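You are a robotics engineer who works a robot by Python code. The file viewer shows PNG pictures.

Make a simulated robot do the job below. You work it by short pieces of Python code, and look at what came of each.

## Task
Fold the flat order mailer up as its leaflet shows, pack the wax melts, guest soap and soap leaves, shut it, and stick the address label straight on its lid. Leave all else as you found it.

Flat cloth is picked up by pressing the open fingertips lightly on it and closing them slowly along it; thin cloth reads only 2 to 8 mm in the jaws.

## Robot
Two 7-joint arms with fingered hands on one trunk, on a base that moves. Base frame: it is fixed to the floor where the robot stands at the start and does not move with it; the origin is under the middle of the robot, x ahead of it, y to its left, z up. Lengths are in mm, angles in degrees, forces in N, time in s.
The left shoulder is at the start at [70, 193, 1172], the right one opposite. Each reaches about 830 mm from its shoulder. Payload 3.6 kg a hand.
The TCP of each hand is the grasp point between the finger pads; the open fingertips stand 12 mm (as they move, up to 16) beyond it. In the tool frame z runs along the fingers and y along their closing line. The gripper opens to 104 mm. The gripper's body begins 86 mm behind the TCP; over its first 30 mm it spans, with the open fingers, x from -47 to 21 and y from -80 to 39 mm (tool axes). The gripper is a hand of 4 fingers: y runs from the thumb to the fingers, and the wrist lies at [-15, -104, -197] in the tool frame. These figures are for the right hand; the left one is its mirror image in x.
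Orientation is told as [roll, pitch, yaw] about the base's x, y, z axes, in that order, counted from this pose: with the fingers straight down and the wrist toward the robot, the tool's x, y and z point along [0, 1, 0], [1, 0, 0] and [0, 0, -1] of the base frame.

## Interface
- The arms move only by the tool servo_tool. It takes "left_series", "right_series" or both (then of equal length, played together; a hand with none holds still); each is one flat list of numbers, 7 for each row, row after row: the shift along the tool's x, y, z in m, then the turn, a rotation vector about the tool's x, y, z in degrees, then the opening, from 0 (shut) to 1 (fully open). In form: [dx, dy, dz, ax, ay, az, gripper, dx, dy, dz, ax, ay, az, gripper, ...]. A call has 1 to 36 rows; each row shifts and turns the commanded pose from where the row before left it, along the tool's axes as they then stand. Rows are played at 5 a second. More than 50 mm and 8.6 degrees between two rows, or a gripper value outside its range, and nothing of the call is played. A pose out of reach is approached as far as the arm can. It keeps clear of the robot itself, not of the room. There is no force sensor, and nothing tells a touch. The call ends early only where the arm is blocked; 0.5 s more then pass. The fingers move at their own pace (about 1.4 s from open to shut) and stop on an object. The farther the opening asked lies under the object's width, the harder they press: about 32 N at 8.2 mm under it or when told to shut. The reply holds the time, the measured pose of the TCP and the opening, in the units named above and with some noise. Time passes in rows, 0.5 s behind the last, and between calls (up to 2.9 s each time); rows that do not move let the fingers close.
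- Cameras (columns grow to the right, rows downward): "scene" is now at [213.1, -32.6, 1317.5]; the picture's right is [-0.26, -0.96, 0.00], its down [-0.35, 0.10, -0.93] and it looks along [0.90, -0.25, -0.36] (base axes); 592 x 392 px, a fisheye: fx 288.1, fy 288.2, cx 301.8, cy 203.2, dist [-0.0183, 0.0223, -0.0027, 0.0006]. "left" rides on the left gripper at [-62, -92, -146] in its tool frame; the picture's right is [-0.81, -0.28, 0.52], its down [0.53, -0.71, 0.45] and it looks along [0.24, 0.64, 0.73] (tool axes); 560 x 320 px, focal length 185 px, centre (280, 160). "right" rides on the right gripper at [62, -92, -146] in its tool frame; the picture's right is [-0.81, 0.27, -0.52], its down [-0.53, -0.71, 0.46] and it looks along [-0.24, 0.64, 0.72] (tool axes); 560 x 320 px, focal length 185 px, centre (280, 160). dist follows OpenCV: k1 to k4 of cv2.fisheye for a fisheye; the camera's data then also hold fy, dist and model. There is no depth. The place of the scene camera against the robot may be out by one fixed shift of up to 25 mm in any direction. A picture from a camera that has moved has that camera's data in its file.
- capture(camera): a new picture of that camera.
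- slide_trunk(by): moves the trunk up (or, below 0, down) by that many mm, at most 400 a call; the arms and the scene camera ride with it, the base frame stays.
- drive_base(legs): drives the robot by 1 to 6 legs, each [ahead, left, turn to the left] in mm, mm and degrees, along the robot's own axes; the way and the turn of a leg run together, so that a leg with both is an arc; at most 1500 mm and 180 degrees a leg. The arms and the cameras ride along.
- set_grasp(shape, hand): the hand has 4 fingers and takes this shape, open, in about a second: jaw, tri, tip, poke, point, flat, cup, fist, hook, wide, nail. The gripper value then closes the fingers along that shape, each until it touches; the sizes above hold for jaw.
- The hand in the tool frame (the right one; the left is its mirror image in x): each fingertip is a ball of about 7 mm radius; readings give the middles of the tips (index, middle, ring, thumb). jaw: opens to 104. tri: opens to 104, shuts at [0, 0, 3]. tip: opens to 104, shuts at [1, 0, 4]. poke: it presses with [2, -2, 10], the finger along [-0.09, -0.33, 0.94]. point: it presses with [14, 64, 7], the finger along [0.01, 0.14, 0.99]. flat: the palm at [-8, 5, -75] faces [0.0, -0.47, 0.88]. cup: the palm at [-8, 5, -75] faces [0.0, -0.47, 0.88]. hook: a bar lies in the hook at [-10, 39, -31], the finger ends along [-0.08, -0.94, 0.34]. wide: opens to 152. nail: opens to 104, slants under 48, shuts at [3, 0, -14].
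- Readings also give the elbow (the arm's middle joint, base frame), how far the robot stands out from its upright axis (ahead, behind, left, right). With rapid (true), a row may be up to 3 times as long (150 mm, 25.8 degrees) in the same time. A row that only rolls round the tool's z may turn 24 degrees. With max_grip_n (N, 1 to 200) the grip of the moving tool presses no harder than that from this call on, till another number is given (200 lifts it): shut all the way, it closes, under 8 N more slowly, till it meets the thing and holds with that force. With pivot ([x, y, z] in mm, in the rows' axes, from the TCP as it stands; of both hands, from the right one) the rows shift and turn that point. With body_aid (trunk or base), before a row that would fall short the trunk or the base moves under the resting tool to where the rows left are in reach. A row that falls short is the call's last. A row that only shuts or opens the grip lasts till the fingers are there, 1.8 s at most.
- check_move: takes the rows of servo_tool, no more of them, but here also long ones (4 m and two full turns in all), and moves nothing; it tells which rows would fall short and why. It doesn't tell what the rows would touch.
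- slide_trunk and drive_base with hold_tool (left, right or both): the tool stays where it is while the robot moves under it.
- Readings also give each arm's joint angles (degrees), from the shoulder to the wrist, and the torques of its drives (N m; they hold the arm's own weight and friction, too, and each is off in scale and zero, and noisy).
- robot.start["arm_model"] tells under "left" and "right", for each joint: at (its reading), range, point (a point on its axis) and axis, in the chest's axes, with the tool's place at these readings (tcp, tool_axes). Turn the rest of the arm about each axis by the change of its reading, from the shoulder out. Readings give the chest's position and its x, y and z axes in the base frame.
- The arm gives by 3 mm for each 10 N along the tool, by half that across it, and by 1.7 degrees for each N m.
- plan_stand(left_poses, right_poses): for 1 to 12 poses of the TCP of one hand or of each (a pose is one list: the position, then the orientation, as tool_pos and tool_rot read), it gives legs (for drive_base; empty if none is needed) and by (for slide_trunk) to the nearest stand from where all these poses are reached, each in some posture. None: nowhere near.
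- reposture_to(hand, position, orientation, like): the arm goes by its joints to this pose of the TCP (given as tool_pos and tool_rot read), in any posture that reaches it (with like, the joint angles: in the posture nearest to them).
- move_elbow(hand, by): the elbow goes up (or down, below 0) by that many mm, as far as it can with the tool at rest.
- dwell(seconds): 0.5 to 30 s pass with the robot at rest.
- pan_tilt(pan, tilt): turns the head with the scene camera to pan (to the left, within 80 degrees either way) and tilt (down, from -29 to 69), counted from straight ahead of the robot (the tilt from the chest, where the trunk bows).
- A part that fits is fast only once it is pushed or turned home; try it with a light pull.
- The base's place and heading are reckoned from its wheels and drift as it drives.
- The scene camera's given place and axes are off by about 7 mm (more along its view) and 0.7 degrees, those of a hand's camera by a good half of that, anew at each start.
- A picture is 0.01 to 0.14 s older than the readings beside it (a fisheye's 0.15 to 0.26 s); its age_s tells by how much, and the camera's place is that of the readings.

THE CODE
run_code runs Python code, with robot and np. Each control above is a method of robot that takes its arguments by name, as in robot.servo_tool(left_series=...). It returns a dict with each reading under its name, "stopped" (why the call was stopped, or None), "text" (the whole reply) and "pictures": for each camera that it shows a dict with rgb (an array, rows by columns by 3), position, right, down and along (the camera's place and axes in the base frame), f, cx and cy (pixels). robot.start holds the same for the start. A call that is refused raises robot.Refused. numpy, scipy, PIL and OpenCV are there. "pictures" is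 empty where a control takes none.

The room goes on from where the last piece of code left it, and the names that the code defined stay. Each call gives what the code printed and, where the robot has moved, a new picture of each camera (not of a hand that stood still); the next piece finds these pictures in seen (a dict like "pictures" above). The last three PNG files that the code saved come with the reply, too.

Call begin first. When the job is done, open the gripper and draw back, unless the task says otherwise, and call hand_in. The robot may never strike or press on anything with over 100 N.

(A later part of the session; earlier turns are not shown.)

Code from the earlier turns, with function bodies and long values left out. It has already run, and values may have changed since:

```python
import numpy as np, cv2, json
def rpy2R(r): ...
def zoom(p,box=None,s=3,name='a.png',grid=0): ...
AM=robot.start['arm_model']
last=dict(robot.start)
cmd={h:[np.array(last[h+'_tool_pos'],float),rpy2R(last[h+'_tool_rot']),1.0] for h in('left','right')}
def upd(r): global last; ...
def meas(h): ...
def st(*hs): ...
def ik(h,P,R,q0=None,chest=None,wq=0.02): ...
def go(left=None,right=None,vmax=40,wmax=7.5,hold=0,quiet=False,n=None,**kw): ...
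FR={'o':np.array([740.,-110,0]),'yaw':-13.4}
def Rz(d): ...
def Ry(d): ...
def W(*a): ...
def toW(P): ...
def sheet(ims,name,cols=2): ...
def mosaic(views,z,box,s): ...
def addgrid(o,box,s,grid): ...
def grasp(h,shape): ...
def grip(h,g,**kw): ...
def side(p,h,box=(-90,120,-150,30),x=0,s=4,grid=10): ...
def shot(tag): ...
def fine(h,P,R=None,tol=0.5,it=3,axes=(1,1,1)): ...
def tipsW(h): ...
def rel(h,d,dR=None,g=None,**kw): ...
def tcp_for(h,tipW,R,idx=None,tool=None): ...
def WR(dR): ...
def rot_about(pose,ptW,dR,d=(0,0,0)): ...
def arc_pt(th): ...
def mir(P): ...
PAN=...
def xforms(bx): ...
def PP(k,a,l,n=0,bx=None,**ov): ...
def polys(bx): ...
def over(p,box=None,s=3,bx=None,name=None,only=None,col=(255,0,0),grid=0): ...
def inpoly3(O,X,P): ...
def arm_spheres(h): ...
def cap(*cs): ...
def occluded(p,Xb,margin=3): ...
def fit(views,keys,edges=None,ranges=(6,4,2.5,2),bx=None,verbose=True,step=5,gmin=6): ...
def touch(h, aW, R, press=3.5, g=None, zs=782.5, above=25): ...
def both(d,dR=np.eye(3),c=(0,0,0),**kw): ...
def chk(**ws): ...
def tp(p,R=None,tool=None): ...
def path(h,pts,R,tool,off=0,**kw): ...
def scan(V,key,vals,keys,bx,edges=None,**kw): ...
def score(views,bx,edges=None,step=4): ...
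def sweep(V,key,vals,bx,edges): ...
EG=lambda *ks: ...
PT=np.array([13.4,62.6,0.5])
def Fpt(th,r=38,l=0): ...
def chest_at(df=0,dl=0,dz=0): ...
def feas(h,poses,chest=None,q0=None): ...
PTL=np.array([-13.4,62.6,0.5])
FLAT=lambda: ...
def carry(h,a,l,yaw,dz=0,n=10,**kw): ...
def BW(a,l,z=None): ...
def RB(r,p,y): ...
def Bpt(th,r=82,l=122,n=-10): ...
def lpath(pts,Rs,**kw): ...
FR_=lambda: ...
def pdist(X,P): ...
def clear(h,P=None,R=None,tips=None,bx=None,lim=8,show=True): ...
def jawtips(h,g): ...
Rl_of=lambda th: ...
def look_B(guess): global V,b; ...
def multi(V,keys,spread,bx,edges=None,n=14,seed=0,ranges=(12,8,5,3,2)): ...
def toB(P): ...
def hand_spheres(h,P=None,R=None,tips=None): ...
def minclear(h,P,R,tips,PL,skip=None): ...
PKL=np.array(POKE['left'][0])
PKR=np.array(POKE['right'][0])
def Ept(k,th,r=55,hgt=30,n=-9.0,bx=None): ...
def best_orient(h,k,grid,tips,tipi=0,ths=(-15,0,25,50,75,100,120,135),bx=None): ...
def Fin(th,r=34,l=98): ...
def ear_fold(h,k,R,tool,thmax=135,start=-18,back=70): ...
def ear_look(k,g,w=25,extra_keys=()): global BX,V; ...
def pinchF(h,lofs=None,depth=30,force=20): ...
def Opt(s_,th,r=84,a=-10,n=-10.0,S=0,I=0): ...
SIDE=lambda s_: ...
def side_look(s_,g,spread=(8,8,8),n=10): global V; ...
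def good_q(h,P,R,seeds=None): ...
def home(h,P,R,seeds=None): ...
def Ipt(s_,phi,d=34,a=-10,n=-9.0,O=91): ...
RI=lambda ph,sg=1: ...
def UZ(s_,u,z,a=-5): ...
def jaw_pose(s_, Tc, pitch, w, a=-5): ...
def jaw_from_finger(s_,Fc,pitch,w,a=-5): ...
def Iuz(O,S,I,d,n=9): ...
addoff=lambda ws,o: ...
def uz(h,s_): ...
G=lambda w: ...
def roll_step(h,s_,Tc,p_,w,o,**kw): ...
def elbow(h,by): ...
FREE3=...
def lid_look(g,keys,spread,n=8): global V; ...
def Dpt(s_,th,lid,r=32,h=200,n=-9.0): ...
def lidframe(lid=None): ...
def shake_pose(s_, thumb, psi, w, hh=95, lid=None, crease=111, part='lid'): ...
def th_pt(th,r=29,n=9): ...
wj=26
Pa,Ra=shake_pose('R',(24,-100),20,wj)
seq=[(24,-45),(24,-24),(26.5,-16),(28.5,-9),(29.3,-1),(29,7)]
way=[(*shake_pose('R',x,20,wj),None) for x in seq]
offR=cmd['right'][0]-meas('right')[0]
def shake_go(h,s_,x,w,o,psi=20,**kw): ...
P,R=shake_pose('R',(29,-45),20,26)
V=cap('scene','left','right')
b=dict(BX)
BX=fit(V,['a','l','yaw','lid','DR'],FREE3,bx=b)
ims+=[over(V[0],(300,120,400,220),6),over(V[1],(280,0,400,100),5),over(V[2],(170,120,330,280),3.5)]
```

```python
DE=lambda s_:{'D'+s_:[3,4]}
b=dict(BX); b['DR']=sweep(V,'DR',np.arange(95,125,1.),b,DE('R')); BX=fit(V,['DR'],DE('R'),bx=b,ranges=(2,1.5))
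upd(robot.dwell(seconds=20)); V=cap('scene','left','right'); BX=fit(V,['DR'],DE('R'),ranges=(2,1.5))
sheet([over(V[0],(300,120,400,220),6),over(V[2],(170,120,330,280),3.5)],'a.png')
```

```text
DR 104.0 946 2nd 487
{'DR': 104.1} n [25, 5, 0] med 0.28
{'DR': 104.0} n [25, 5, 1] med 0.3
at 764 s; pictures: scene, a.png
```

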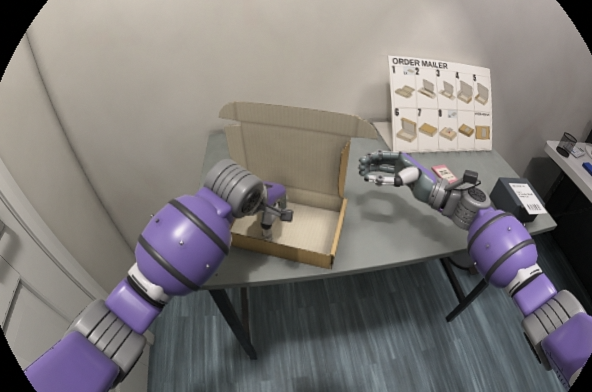

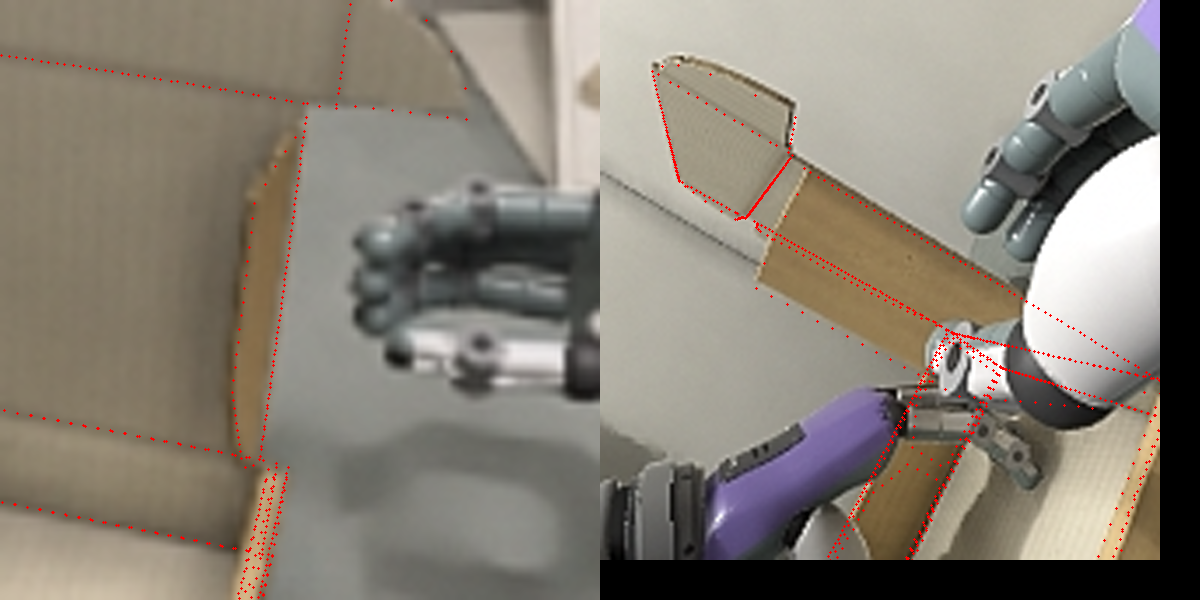

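```python
import inspect
names=['W','toW','RW','RB','BW','toB','WR','rot_about','go','rel','fine','path','tp','addoff','chk','grasp','grip','G','touch','tipsW','drive','trunk','repost','home','good_q','elbow','ik','fk','feas','pinchF','carry','lookpose','jawtips','cap','ray','proj','onz','tri','zoom','top','mosaic','sheet','side','PP','polys','xforms','over','fit','multi','sweep','score','DE','lid_look','clear','minclear','hand_spheres','Dpt','lidframe','shake_pose','shake_go','th_pt','jaw_pose','Ept','ear_fold','sync','st','upd']
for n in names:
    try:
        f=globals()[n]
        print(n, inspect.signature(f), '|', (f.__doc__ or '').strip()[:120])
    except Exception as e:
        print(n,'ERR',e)
print(BX)
print(PAN)
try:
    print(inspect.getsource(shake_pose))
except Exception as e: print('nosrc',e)
```

```text
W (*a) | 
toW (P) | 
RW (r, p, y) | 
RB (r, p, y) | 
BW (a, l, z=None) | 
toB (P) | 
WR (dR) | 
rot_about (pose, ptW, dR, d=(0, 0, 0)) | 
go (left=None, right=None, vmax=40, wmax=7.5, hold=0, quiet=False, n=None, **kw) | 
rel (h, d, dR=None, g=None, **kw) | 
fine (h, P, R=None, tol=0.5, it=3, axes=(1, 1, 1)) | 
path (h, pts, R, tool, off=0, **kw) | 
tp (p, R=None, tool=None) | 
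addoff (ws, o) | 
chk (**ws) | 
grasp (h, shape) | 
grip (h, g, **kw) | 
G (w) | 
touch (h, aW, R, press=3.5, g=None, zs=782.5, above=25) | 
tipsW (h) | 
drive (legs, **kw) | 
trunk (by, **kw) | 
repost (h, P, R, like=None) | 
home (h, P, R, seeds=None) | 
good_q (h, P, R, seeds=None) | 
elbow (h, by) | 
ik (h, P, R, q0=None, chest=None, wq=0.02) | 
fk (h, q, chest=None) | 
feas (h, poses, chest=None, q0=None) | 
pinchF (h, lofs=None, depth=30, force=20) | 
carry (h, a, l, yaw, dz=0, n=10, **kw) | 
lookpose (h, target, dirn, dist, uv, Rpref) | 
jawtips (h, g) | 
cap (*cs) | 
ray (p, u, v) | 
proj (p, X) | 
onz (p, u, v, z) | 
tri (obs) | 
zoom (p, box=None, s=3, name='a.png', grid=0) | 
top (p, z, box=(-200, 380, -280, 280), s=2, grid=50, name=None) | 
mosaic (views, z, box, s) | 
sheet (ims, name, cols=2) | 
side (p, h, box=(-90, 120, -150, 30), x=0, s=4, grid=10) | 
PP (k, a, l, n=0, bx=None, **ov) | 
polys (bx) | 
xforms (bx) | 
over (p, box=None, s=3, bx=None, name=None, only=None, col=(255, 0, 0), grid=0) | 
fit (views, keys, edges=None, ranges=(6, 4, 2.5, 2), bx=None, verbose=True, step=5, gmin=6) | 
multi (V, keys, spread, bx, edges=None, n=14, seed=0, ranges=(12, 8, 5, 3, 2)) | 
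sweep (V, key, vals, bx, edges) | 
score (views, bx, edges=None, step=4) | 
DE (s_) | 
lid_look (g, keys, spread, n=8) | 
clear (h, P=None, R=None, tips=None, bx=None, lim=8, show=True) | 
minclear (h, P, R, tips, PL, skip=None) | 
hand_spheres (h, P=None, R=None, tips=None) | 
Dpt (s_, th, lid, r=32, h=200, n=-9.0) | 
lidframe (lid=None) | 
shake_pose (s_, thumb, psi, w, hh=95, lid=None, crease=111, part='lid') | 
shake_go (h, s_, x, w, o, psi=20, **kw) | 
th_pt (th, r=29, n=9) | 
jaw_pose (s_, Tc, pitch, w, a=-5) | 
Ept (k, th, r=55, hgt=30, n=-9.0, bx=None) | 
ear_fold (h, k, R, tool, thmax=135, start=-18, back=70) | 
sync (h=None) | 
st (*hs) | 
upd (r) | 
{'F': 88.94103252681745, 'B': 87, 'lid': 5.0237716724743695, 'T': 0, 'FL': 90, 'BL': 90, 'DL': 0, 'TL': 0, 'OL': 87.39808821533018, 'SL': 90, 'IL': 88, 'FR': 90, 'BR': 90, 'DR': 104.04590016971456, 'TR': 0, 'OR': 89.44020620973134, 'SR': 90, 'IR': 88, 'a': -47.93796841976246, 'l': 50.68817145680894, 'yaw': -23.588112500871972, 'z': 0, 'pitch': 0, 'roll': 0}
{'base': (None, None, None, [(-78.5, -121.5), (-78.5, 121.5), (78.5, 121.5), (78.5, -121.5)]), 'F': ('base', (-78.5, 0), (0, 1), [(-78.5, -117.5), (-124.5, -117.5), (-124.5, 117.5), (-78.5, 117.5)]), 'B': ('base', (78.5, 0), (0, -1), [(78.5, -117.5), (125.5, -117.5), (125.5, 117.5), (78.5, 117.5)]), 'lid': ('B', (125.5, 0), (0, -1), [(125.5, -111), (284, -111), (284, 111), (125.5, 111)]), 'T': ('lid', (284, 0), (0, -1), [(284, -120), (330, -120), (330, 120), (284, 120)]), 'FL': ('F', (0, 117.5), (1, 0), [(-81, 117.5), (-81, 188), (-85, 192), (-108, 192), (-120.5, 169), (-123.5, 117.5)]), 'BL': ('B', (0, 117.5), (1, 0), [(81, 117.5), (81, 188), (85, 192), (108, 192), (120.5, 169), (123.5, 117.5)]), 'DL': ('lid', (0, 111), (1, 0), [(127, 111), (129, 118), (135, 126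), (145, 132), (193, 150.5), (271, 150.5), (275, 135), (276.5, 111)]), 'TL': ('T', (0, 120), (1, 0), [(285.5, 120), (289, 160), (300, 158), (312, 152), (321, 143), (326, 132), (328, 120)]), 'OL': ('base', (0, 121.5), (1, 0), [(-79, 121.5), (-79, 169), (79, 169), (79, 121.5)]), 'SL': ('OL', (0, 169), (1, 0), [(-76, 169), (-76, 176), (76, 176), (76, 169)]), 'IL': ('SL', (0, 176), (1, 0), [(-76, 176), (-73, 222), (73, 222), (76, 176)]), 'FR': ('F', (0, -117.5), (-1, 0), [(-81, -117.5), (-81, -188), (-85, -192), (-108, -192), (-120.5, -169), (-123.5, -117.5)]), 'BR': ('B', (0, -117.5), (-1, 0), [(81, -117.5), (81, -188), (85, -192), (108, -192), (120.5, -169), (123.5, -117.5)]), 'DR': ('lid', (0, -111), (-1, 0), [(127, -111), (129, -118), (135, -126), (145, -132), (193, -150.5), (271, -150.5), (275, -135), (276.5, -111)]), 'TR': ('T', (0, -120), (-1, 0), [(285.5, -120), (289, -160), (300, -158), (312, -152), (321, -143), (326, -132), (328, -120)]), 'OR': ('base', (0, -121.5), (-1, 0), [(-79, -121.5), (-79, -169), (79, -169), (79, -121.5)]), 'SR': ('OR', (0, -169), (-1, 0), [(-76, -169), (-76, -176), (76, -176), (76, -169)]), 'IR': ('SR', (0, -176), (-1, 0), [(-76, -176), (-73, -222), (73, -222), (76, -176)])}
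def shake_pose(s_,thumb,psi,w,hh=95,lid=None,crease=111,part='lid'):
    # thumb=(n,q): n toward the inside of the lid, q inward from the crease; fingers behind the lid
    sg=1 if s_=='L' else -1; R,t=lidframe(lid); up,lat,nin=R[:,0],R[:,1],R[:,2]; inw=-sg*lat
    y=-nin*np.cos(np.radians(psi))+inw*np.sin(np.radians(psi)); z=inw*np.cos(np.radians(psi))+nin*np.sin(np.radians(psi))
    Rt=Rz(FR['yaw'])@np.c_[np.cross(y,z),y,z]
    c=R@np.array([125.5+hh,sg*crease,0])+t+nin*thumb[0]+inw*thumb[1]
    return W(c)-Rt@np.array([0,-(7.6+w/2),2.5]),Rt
at 764 s; pictures: none, as the robot has not moved
```

```python
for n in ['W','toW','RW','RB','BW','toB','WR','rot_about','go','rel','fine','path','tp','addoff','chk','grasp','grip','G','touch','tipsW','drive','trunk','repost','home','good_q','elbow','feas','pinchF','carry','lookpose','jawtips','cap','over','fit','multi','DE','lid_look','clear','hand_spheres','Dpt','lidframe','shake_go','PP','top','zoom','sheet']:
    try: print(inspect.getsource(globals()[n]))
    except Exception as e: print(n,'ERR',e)
print(PT,PTL,PKR,PKL)
g=cap('scene','left','right')
zoom(g['scene'],s=2,name='a.png')
```

```text
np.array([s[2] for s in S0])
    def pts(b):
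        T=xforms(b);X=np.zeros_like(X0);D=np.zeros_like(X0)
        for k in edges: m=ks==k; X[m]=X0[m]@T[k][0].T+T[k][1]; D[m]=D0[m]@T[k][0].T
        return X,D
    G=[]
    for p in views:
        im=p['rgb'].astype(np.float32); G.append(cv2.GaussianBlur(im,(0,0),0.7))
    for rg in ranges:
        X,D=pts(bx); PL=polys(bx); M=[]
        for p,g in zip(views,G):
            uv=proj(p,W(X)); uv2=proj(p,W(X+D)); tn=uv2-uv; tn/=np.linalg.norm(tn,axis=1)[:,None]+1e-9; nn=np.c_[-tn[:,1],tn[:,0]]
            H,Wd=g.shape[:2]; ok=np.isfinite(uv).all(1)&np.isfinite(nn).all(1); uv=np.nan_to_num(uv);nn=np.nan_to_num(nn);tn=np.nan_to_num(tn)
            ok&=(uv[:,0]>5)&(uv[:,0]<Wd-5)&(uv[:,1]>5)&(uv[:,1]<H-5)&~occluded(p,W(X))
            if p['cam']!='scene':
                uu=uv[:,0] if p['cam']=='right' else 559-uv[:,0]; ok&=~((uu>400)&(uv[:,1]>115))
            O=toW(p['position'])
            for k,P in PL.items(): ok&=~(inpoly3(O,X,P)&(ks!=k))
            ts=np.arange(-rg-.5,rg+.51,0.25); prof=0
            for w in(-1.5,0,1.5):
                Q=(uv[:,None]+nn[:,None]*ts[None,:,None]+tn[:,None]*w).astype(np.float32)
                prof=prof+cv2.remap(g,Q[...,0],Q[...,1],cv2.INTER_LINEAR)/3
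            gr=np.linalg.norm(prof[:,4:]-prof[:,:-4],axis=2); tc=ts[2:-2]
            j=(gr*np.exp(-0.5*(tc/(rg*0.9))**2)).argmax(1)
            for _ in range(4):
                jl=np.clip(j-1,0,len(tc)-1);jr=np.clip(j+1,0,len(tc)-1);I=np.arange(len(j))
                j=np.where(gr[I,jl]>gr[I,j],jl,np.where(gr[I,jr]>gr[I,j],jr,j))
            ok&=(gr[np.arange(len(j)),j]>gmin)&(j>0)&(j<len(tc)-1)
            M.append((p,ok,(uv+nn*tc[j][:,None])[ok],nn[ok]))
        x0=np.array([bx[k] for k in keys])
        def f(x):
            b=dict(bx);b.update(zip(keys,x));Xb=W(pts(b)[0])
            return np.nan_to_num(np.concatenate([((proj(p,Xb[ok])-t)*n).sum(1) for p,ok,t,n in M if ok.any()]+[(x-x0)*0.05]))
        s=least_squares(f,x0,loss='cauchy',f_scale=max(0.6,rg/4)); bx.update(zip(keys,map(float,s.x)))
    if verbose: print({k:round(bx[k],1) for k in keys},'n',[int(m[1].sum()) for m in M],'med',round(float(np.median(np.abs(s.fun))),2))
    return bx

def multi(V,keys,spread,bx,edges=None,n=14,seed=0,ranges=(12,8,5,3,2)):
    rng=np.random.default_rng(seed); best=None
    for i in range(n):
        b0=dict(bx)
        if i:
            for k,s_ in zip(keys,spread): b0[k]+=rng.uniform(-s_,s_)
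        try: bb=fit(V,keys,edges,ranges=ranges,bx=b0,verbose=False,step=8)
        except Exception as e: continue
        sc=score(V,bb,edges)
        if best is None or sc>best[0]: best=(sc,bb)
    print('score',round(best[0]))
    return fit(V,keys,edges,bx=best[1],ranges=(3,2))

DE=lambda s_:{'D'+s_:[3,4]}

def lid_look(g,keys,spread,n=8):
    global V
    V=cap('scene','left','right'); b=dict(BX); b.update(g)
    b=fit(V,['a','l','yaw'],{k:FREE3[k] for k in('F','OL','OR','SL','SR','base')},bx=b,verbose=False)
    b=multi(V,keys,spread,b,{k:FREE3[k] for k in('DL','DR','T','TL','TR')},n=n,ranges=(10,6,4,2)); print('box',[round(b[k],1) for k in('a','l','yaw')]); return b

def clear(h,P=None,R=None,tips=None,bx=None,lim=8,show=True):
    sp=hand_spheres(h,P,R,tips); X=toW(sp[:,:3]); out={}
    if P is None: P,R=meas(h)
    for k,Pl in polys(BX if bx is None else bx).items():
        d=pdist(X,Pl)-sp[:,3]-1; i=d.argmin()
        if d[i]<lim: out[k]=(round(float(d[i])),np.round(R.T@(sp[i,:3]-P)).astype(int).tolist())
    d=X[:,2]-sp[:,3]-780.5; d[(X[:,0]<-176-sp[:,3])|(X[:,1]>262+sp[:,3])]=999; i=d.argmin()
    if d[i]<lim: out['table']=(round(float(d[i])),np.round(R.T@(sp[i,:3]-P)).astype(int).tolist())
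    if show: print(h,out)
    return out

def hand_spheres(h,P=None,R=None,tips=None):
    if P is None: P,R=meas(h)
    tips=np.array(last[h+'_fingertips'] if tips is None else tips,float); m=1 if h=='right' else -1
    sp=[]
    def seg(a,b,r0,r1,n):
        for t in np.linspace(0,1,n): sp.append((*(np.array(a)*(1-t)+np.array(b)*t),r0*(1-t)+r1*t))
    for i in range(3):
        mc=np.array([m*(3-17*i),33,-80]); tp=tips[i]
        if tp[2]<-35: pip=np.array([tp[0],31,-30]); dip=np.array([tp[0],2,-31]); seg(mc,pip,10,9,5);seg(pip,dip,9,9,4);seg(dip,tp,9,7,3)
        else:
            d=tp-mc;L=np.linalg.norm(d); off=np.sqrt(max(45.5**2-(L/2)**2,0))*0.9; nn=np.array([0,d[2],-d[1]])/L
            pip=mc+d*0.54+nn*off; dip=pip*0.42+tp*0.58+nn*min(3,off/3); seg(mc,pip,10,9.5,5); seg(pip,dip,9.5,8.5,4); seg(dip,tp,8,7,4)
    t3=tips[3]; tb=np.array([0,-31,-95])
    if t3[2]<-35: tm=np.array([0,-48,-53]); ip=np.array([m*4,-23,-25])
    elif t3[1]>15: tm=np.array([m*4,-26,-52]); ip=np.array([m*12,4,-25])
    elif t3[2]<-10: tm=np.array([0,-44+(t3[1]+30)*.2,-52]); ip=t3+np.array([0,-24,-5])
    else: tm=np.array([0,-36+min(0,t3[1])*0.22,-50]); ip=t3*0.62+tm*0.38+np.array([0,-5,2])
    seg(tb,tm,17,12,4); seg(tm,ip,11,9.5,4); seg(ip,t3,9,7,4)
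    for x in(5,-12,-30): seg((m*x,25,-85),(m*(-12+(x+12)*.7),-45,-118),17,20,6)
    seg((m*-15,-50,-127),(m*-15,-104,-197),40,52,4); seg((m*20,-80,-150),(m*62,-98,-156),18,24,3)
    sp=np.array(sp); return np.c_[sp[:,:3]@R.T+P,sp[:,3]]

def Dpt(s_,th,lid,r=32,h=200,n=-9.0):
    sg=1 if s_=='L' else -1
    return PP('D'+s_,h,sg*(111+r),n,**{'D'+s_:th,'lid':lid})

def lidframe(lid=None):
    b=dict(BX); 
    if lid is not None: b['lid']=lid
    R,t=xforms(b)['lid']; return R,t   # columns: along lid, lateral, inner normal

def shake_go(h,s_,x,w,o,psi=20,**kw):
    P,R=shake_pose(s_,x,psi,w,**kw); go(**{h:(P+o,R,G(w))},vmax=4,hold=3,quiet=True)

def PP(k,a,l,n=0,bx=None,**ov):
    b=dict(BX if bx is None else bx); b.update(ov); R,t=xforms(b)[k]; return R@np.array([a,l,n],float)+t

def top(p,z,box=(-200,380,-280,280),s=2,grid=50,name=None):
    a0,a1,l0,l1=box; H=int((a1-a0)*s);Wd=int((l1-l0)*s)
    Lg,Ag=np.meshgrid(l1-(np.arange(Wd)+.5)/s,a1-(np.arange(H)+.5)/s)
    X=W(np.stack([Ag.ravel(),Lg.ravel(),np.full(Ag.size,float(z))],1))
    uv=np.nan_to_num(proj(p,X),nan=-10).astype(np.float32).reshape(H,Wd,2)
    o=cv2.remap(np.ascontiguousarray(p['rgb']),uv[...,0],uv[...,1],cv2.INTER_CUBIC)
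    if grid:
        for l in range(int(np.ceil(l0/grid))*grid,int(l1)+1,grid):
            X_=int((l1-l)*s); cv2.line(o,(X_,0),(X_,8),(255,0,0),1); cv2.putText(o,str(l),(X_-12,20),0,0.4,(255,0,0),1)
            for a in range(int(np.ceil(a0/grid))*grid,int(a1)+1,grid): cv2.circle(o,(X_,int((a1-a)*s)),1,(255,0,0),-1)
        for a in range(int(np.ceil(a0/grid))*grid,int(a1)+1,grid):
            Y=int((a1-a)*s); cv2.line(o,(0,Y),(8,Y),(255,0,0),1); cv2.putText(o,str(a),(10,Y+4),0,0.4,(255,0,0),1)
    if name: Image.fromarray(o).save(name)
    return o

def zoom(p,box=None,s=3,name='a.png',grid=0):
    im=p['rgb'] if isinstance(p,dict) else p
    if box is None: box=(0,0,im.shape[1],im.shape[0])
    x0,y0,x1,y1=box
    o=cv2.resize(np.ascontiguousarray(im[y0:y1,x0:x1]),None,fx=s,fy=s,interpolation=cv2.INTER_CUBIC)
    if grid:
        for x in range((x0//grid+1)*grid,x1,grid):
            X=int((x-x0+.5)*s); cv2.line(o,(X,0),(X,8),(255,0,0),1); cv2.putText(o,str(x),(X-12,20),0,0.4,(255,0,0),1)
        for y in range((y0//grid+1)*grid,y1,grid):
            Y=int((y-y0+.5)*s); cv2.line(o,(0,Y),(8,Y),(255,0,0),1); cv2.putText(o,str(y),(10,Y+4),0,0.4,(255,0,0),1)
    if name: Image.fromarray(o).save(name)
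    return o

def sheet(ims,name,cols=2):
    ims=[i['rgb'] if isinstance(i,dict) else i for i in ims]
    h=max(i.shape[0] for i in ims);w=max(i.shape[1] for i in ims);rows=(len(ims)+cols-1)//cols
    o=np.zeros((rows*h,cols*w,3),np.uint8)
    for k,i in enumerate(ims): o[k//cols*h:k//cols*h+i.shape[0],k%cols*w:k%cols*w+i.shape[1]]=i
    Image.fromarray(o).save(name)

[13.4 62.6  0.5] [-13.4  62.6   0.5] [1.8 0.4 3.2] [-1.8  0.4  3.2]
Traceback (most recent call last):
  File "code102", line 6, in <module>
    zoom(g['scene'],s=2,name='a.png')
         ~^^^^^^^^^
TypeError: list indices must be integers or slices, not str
at 764 s; pictures: none, as the robot has not moved
```

```python
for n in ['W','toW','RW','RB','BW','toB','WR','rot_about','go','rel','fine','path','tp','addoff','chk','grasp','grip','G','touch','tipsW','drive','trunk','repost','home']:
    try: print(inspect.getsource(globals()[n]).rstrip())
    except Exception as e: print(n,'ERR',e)
V=cap('scene','left','right')
over(V[0],s=2,name='a.png'); sheet([V[1],V[2]],'b.png')
```

```text
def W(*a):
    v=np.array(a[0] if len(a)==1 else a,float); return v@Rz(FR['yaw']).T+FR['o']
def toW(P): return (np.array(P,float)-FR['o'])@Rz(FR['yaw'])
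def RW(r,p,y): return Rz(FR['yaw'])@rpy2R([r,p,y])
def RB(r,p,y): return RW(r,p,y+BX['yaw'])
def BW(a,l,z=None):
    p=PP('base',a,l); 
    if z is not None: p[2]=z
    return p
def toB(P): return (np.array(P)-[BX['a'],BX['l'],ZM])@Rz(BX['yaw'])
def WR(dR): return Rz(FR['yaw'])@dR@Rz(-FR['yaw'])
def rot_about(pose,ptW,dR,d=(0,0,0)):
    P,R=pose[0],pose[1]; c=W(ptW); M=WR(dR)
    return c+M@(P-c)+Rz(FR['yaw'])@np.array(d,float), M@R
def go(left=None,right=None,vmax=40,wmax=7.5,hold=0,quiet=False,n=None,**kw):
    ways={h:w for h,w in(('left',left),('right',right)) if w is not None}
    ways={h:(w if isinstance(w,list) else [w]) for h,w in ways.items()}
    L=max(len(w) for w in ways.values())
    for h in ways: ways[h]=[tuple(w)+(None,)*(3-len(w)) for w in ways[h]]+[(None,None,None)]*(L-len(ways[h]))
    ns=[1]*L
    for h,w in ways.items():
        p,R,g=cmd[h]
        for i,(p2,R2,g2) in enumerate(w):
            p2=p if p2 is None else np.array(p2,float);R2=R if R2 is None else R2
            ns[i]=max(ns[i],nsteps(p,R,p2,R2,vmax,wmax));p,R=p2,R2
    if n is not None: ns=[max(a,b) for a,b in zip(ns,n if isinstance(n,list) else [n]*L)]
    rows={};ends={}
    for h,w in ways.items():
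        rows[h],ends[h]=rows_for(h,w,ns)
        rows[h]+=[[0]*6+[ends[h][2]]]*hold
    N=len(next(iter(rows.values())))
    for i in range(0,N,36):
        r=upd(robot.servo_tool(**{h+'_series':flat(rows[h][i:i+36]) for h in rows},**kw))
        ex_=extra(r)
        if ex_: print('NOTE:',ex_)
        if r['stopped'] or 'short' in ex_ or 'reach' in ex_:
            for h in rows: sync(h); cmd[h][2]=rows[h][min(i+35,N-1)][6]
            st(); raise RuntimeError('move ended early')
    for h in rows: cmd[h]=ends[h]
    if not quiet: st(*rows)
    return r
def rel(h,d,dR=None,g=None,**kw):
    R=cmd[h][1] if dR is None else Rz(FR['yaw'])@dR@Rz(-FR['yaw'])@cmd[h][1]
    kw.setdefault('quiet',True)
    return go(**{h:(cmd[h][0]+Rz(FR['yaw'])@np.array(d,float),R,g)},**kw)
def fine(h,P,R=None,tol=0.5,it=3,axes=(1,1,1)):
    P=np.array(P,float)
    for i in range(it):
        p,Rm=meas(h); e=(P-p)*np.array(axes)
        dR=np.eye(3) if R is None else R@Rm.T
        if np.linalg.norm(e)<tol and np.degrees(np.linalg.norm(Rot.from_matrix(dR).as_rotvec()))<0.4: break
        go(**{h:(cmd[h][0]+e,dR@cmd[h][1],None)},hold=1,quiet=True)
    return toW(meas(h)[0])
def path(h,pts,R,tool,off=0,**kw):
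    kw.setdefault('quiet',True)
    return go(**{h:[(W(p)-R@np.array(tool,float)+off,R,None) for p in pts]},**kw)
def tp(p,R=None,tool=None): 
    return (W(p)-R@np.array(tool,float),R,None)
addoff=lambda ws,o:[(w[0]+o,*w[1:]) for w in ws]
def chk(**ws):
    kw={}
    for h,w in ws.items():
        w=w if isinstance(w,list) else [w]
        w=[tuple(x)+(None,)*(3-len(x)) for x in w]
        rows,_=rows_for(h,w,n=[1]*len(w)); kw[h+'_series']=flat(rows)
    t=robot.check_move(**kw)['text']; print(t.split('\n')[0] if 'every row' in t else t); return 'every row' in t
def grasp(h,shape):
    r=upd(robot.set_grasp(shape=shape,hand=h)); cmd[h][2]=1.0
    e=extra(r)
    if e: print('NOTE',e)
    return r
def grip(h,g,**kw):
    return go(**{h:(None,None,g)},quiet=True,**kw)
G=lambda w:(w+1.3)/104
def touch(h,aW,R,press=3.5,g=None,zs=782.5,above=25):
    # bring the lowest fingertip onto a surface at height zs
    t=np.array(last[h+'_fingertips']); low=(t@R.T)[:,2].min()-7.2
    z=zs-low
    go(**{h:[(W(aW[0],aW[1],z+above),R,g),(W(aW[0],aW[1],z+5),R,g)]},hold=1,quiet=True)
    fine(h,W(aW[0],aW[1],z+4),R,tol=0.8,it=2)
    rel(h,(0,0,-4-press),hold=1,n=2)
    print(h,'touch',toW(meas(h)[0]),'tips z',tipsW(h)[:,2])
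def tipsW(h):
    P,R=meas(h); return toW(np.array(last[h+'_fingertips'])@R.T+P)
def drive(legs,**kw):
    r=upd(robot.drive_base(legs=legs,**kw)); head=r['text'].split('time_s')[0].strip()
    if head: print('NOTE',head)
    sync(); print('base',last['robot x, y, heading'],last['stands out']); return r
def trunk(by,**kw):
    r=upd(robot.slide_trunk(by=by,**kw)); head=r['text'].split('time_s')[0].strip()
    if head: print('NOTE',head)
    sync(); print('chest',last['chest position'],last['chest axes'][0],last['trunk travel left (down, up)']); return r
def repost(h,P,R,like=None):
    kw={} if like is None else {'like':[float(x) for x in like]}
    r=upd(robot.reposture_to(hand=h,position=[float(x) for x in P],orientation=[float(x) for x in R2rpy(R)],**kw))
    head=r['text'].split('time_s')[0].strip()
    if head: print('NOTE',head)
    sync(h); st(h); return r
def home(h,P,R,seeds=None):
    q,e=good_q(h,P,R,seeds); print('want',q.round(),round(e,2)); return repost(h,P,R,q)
at 764 s; pictures: a.png, b.png
```

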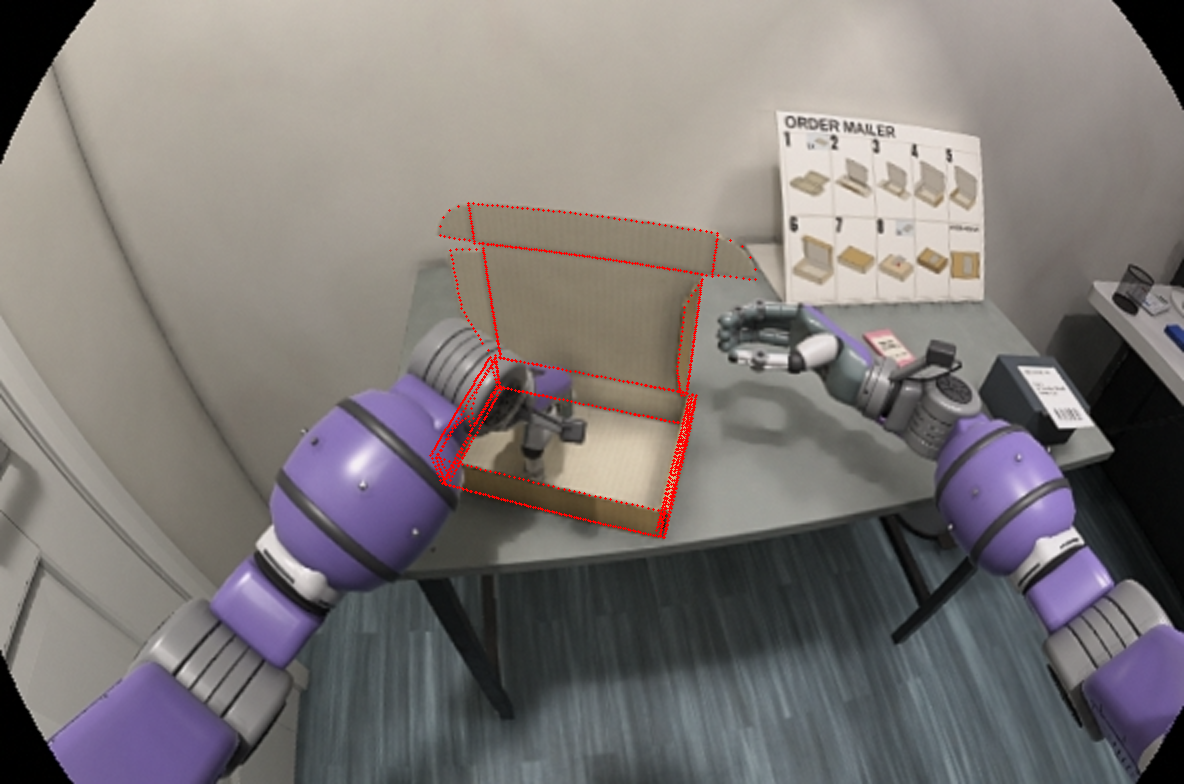

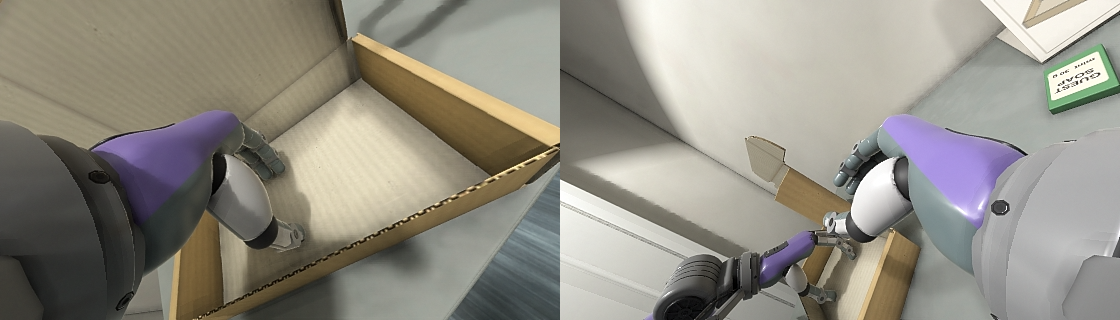

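```python
print(last['chest position'], last['trunk travel left (down, up)'])
st()
def Tpinch_pose(h,lofs,depth=17,lean=35,bx=None):
    sg=-1 if h=='left' else 1
    b=BX if bx is None else bx
    tilt=b['B']+b['lid']+b['T']-90   # >0 leans toward the robot
    R=Rz(FR['yaw'])@Rz(b['yaw'])@Ry(-tilt)@rpy2R([sg*lean,0,0])
    c=PP('T',330-depth,lofs,0,bx=b)
    return W(c)-R@np.array([0,-0.5,3.0]),R
def Tept(s_,th,r=27,hh=297,n=-8.2,bx=None):
    sg=1 if s_=='L' else -1
    return PP('T'+s_,hh,sg*(120+r),n,bx=bx,**{'T'+s_:th})
print(PP('T',330,0),PP('T',284,-120),Tept('R',0),Tept('R',90),Tept('R',133))
ch=dict(last)
for lean in (25,35,45):
    P,R=Tpinch_pose('left',-40,lean=lean)
    print(lean,toW(P),good_q('left',P,R))
for roll,p,y in((30,0,0),(30,0,20),(40,0,10),(30,-10,20),(20,0,20)):
    R=RB(roll,p,y)
    print((roll,p,y),[ (np.round(good_q('right',W(Tept('R',th))-R@PT,R)[0]).astype(int).tolist(),round(good_q('right',W(Tept('R',th))-R@PT,R)[1],1)) for th in (0,133)])
print(AM['right']['range'],AM['left']['range'])
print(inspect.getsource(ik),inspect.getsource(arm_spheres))
```

```text
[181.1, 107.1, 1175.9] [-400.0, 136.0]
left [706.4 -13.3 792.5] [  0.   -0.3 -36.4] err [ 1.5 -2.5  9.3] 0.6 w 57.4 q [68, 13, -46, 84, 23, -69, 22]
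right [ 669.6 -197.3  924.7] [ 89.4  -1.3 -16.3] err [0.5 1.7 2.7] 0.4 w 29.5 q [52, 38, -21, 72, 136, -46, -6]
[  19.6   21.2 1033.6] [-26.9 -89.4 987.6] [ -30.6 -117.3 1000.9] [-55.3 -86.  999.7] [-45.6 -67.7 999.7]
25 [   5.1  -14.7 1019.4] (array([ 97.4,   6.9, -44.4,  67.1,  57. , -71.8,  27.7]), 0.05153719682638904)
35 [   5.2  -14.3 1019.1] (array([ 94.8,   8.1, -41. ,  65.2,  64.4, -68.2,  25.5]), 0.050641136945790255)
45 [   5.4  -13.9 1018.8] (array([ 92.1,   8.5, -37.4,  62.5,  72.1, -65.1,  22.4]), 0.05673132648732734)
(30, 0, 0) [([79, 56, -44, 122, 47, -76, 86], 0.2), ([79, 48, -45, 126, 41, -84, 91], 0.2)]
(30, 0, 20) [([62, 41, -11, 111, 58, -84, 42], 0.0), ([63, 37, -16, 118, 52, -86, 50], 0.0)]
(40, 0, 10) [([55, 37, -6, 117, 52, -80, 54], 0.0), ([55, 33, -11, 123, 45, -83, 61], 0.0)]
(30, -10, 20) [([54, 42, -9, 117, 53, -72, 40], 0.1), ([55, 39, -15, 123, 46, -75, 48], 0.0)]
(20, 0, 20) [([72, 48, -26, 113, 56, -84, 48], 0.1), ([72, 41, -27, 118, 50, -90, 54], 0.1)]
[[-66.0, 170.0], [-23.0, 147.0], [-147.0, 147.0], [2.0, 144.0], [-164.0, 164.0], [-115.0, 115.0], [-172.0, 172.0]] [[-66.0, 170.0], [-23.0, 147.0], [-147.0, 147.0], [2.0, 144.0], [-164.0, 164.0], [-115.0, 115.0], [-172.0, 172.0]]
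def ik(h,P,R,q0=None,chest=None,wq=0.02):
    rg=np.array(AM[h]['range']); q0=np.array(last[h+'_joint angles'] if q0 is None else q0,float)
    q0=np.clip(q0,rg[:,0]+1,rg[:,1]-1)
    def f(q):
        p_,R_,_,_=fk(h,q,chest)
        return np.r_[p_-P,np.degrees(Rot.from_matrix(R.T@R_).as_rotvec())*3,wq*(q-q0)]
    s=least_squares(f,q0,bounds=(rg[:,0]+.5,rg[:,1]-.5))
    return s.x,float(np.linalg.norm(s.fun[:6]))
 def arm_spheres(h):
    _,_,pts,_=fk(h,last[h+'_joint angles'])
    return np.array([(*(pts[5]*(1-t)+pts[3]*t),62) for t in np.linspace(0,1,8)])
at 764 s; pictures: none, as the robot has not moved
```

```python
rel('left',(0,0,15),vmax=8)
P,R=Tpinch_pose('left',-40,lean=35)
Rr=RB(35,-5,15)
p0=toW(cmd['left'][0])
Pr=W(BW(60,-220,1040))-Rr@PT
go(left=[(W(p0+(0,0,120)),cmd['left'][1],0.4),(W(BW(-10,0,1070)),R,0.4)],
   right=[(cmd['right'][0]+Rz(FR['yaw']+BX['yaw'])@np.array([0,-40,40.]),cmd['right'][1],None),(Pr,Rr,None)],vmax=30,hold=1)
grasp('right','point'); st(); print(last['right_fingertips'],last['left_fingertips'])
V=cap('scene','left','right')
b=lid_look({},['lid','T','DR'],[3,3,3],n=3)
over(V[0],s=2,name='a.png',bx=b); sheet([over(V[1],s=2,bx=b),over(V[2],s=2,bx=b)],'b.png',cols=1)
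```

```text
left [ 694.6  -28.1 1072.3] [-35.   -2.3 -36.1] err [-0.5  1.3  2.3] 0.3 w 39.9 q [85, 12, -22, 90, 58, -90, 31]
right [ 560.4 -234.4 1030. ] [ 35.   -5.  -21.2] err [-0.4  2.6  2.7] 0.2 w 29.5 q [68, 84, -36, 123, 77, -44, 60]
left [ 694.6  -28.1 1072.2] [-35.2  -2.2 -36.1] err [-0.5  1.3  2.2] 0.3 w 39.9 q [85, 12, -22, 90, 58, -90, 31]
right [ 560.3 -234.4 1030. ] [ 35.   -5.1 -21.2] err [-0.5  2.6  2.7] 0.2 w 0.0 q [68, 84, -36, 123, 77, -44, 60]
[[14.0, 65.1, -0.7], [-8.1, -6.6, -55.3], [-25.3, -9.8, -59.0], [18.7, 32.7, -26.2]] [[-5.7, 26.3, 3.6], [11.7, 28.5, 4.2], [27.3, 29.2, -0.7], [1.1, -28.8, 3.0]]
score 7112
{'lid': 5.7, 'T': -5.2, 'DR': 104.5} n [110, 73, 127] med 0.26
box [-47.4, 50.5, -23.3]
at 770 s; pictures: scene, right, left, a.png, b.png
```

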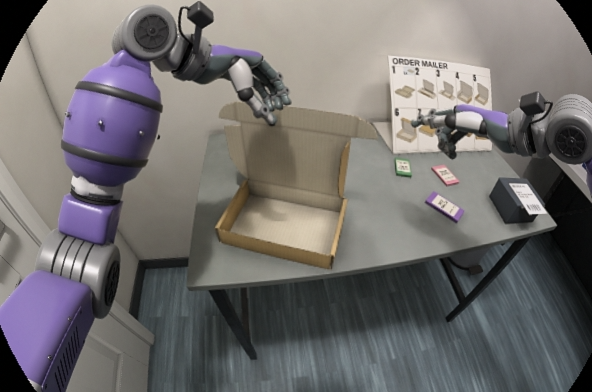

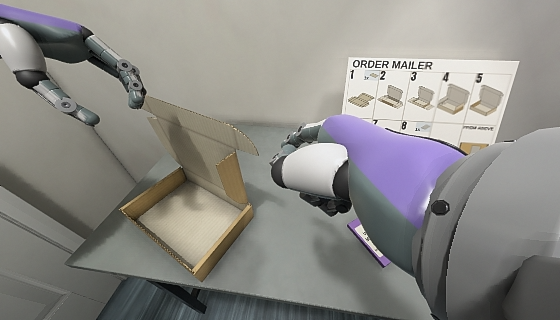

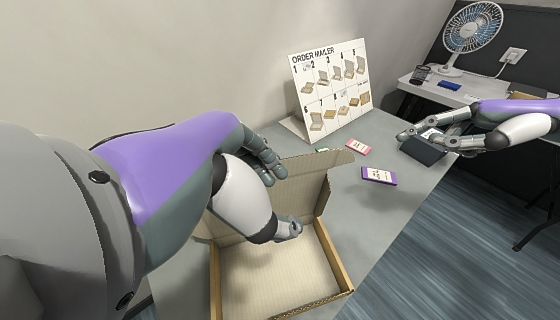

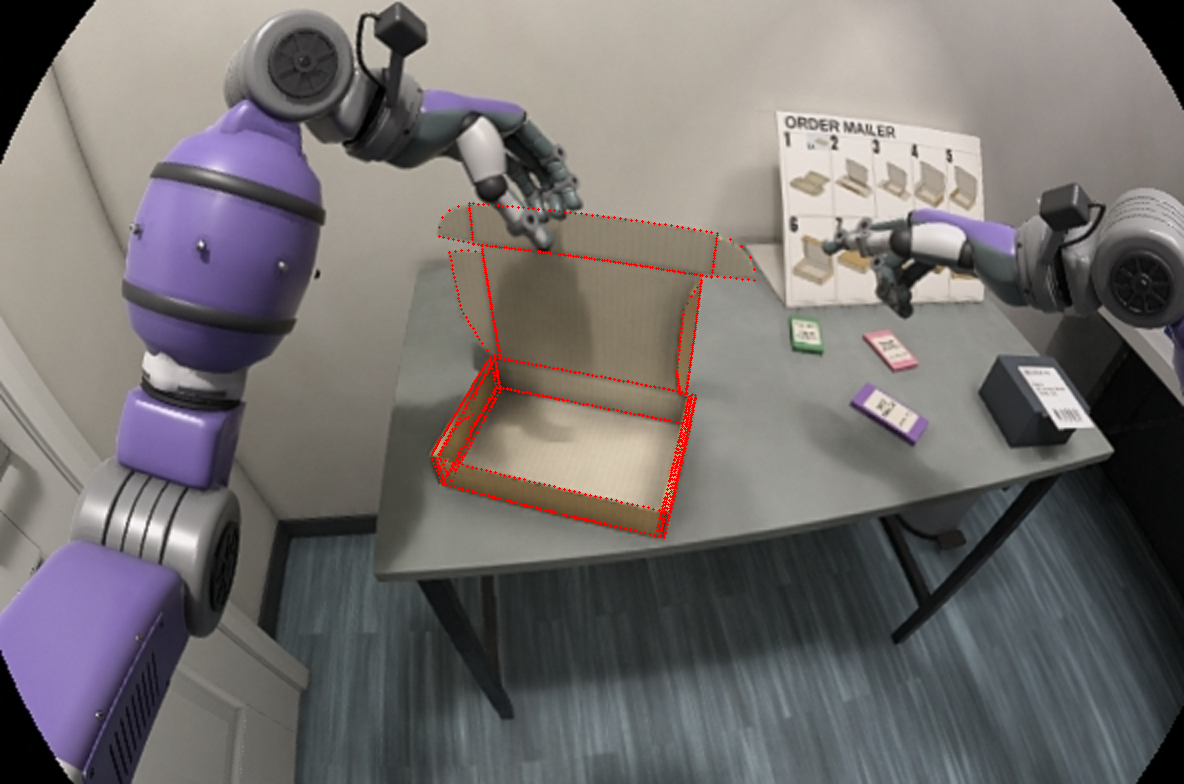

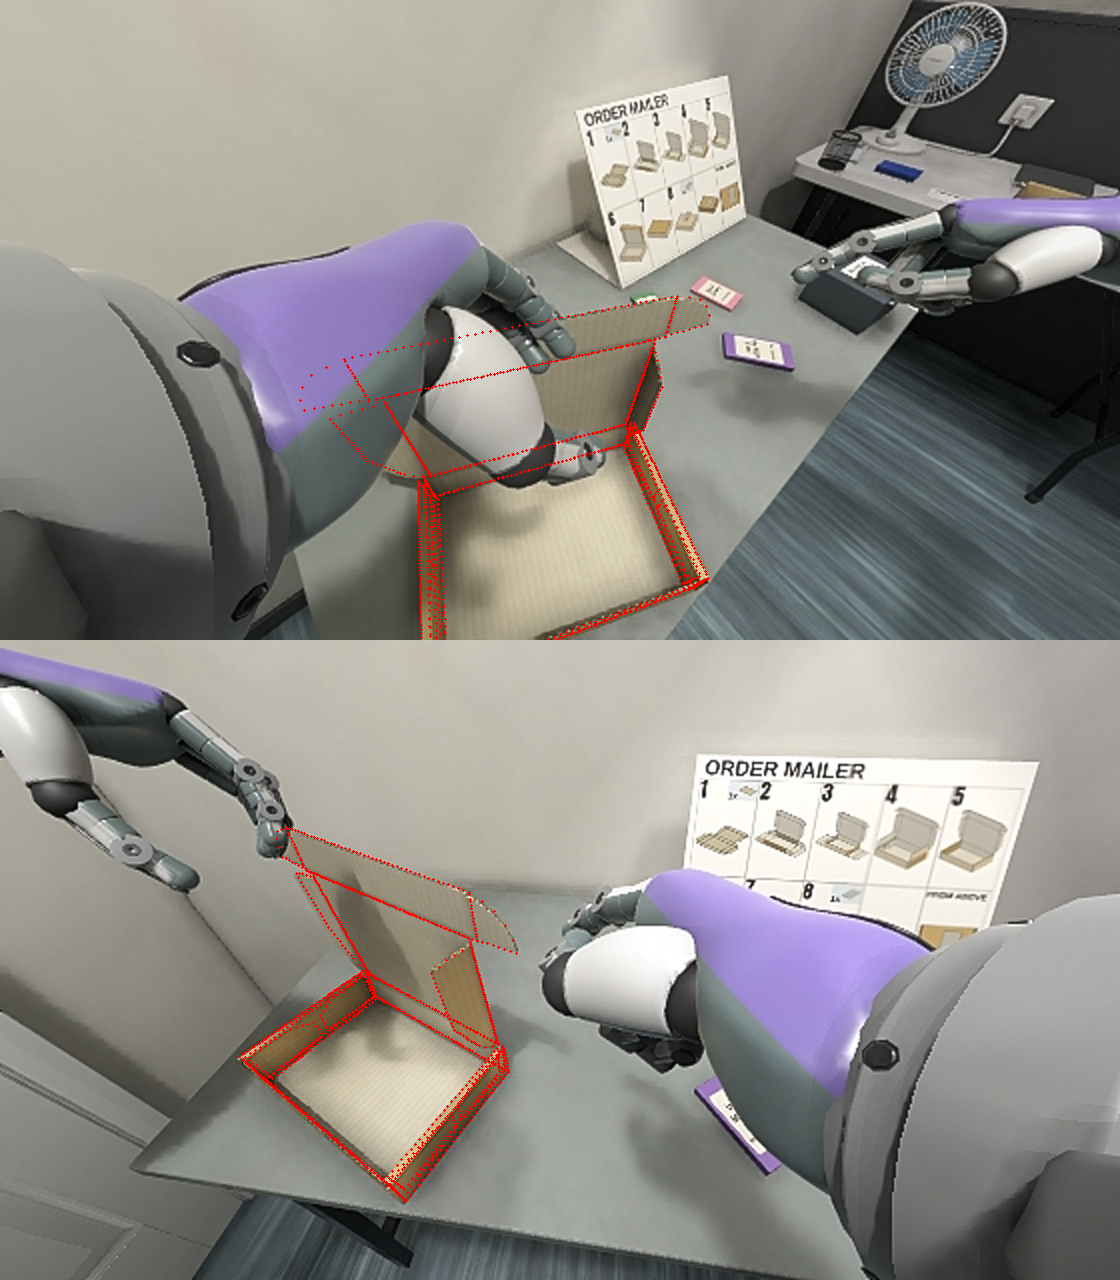

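```python
BX.update(b); BX.update(lid=5.0,T=-3)
elbow('right',-150); st('right'); print(last['right_fingertips'])
P,R=Tpinch_pose('left',-40,lean=35)
up=-R[:,2]
go(left=[(P+np.array([0,0,50.]),R,0.3)],vmax=20,hold=2,quiet=True)
fine('left',P+np.array([0,0,48.]),R,tol=0.7)
rel('left',(0,0,-48),vmax=10,hold=1); print(fine('left',P,R,tol=0.7), toW(P))
grip('left',0.0,max_grip_n=200,hold=2); st('left'); print(last['left_fingertips'])
tips=last['right_fingertips']; PTr=np.array(tips[0])
Rr=RB(35,-5,15)
for th in (-25,0,20,45,70,90,110,125,135):
    b=dict(BX); b['TR']=max(th,0); p=Tept('R',th); Pp=W(p)-Rr@PTr
    sp=hand_spheres('right',Pp,Rr,tips); sl=hand_spheres('left')
    d=(np.linalg.norm(sp[:,None,:3]-sl[None,:,:3],axis=2)-sp[:,None,3]-sl[None,:,3]).min()
    print(th,clear('right',Pp,Rr,tips,bx=b,show=False),round(d), feas('right',[(Pp,Rr)]))
```

```text
right [46, 54, 6, 124, 67, -76, 48]
right [ 560.1 -234.4 1029.5] [ 35.   -5.  -21.2] err [-0.7  2.6  2.2] 0.2 w 96.1 q [46, 54, 6, 124, 67, -76, 48]
[[13.6, 61.7, -0.1], [-9.2, -7.2, -57.7], [-25.3, -7.8, -63.3], [18.0, 30.9, -27.5]]
[   8.   -16.7 1020.6] [   7.7  -15.  1019.1]
left [ 743.5 -113.  1020.4] [-35.    0.9 -35.7] err [-0.3 -1.7  1.9] 0.5 w 0.0 q [94, 3, -34, 61, 59, -74, 24]
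[[-5.7, 6.1, 4.0], [9.3, 5.5, 4.7], [26.4, 2.6, -0.5], [-1.2, -4.7, 3.4]]
-25 {'TR': (7, [18, 31, -27])} 83 [(0.0, [57, 41, -11, 113, 53, -74, 47])]
0 {'TR': (0, [14, 62, 0])} 88 [(0.0, [55, 42, -10, 116, 54, -74, 48])]
20 {'TR': (0, [14, 62, 0])} 90 [(0.0, [54, 43, -9, 118, 54, -74, 49])]
45 {'TR': (0, [14, 62, 0])} 88 [(0.0, [53, 43, -9, 121, 53, -75, 51])]
70 {'TR': (0, [14, 62, 0])} 83 [(0.0, [52, 42, -10, 123, 51, -76, 53])]
90 {'TR': (0, [14, 62, 0])} 77 [(0.0, [53, 41, -11, 124, 50, -77, 54])]
110 {'TR': (0, [14, 62, 0])} 68 [(0.0, [54, 39, -12, 123, 48, -77, 55])]
125 {'TR': (0, [14, 62, 0])} 61 [(0.0, [55, 38, -13, 123, 47, -78, 55])]
135 {'TR': (0, [14, 62, 0])} 56 [(0.0, [56, 37, -14, 122, 46, -78, 55])]
at 780 s; pictures: scene, right, left
```

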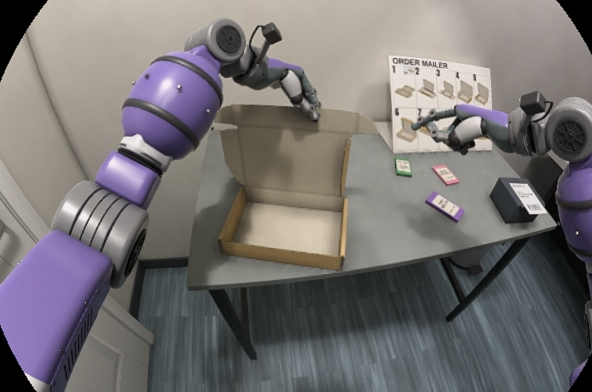

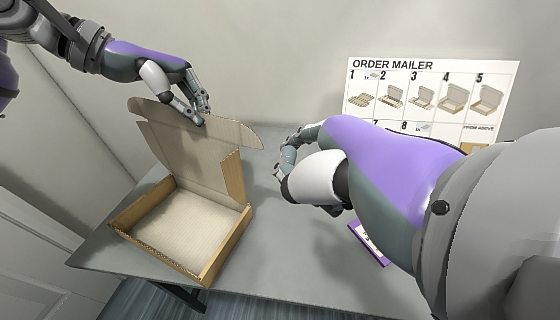

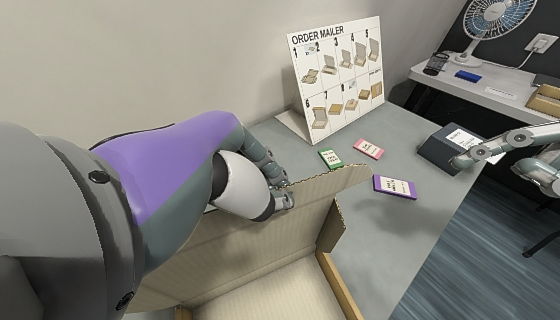

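```python
V=cap('scene','left','right')
b=dict(BX); b['yaw']+=6
E1={k:FREE3[k] for k in('F','OL','OR','SL','SR','base')}
b=multi(V,['a','l','yaw'],[8,10,4],b,E1,n=6)
b=multi(V,['lid','T'],[3,5],b,{k:FREE3[k] for k in('DL','DR','T','TL','TR')},n=4)
print({k:round(b[k],1) for k in('a','l','yaw','lid','T')})
over(V[0],(150,60,450,300),s=3,name='a.png',bx=b); sheet([over(V[1],s=2,bx=b),over(V[2],s=2,bx=b)],'b.png',cols=1)
```

```text
score 7263
{'a': -63.1, 'l': 46.5, 'yaw': -16.5} n [127, 22, 143] med 0.29
score 6787
{'lid': 2.1, 'T': -6.0} n [129, 70, 106] med 0.5
{'a': -63.1, 'l': 46.5, 'yaw': -16.5, 'lid': 2.1, 'T': -6.0}
at 780 s; pictures: a.png, b.png
```

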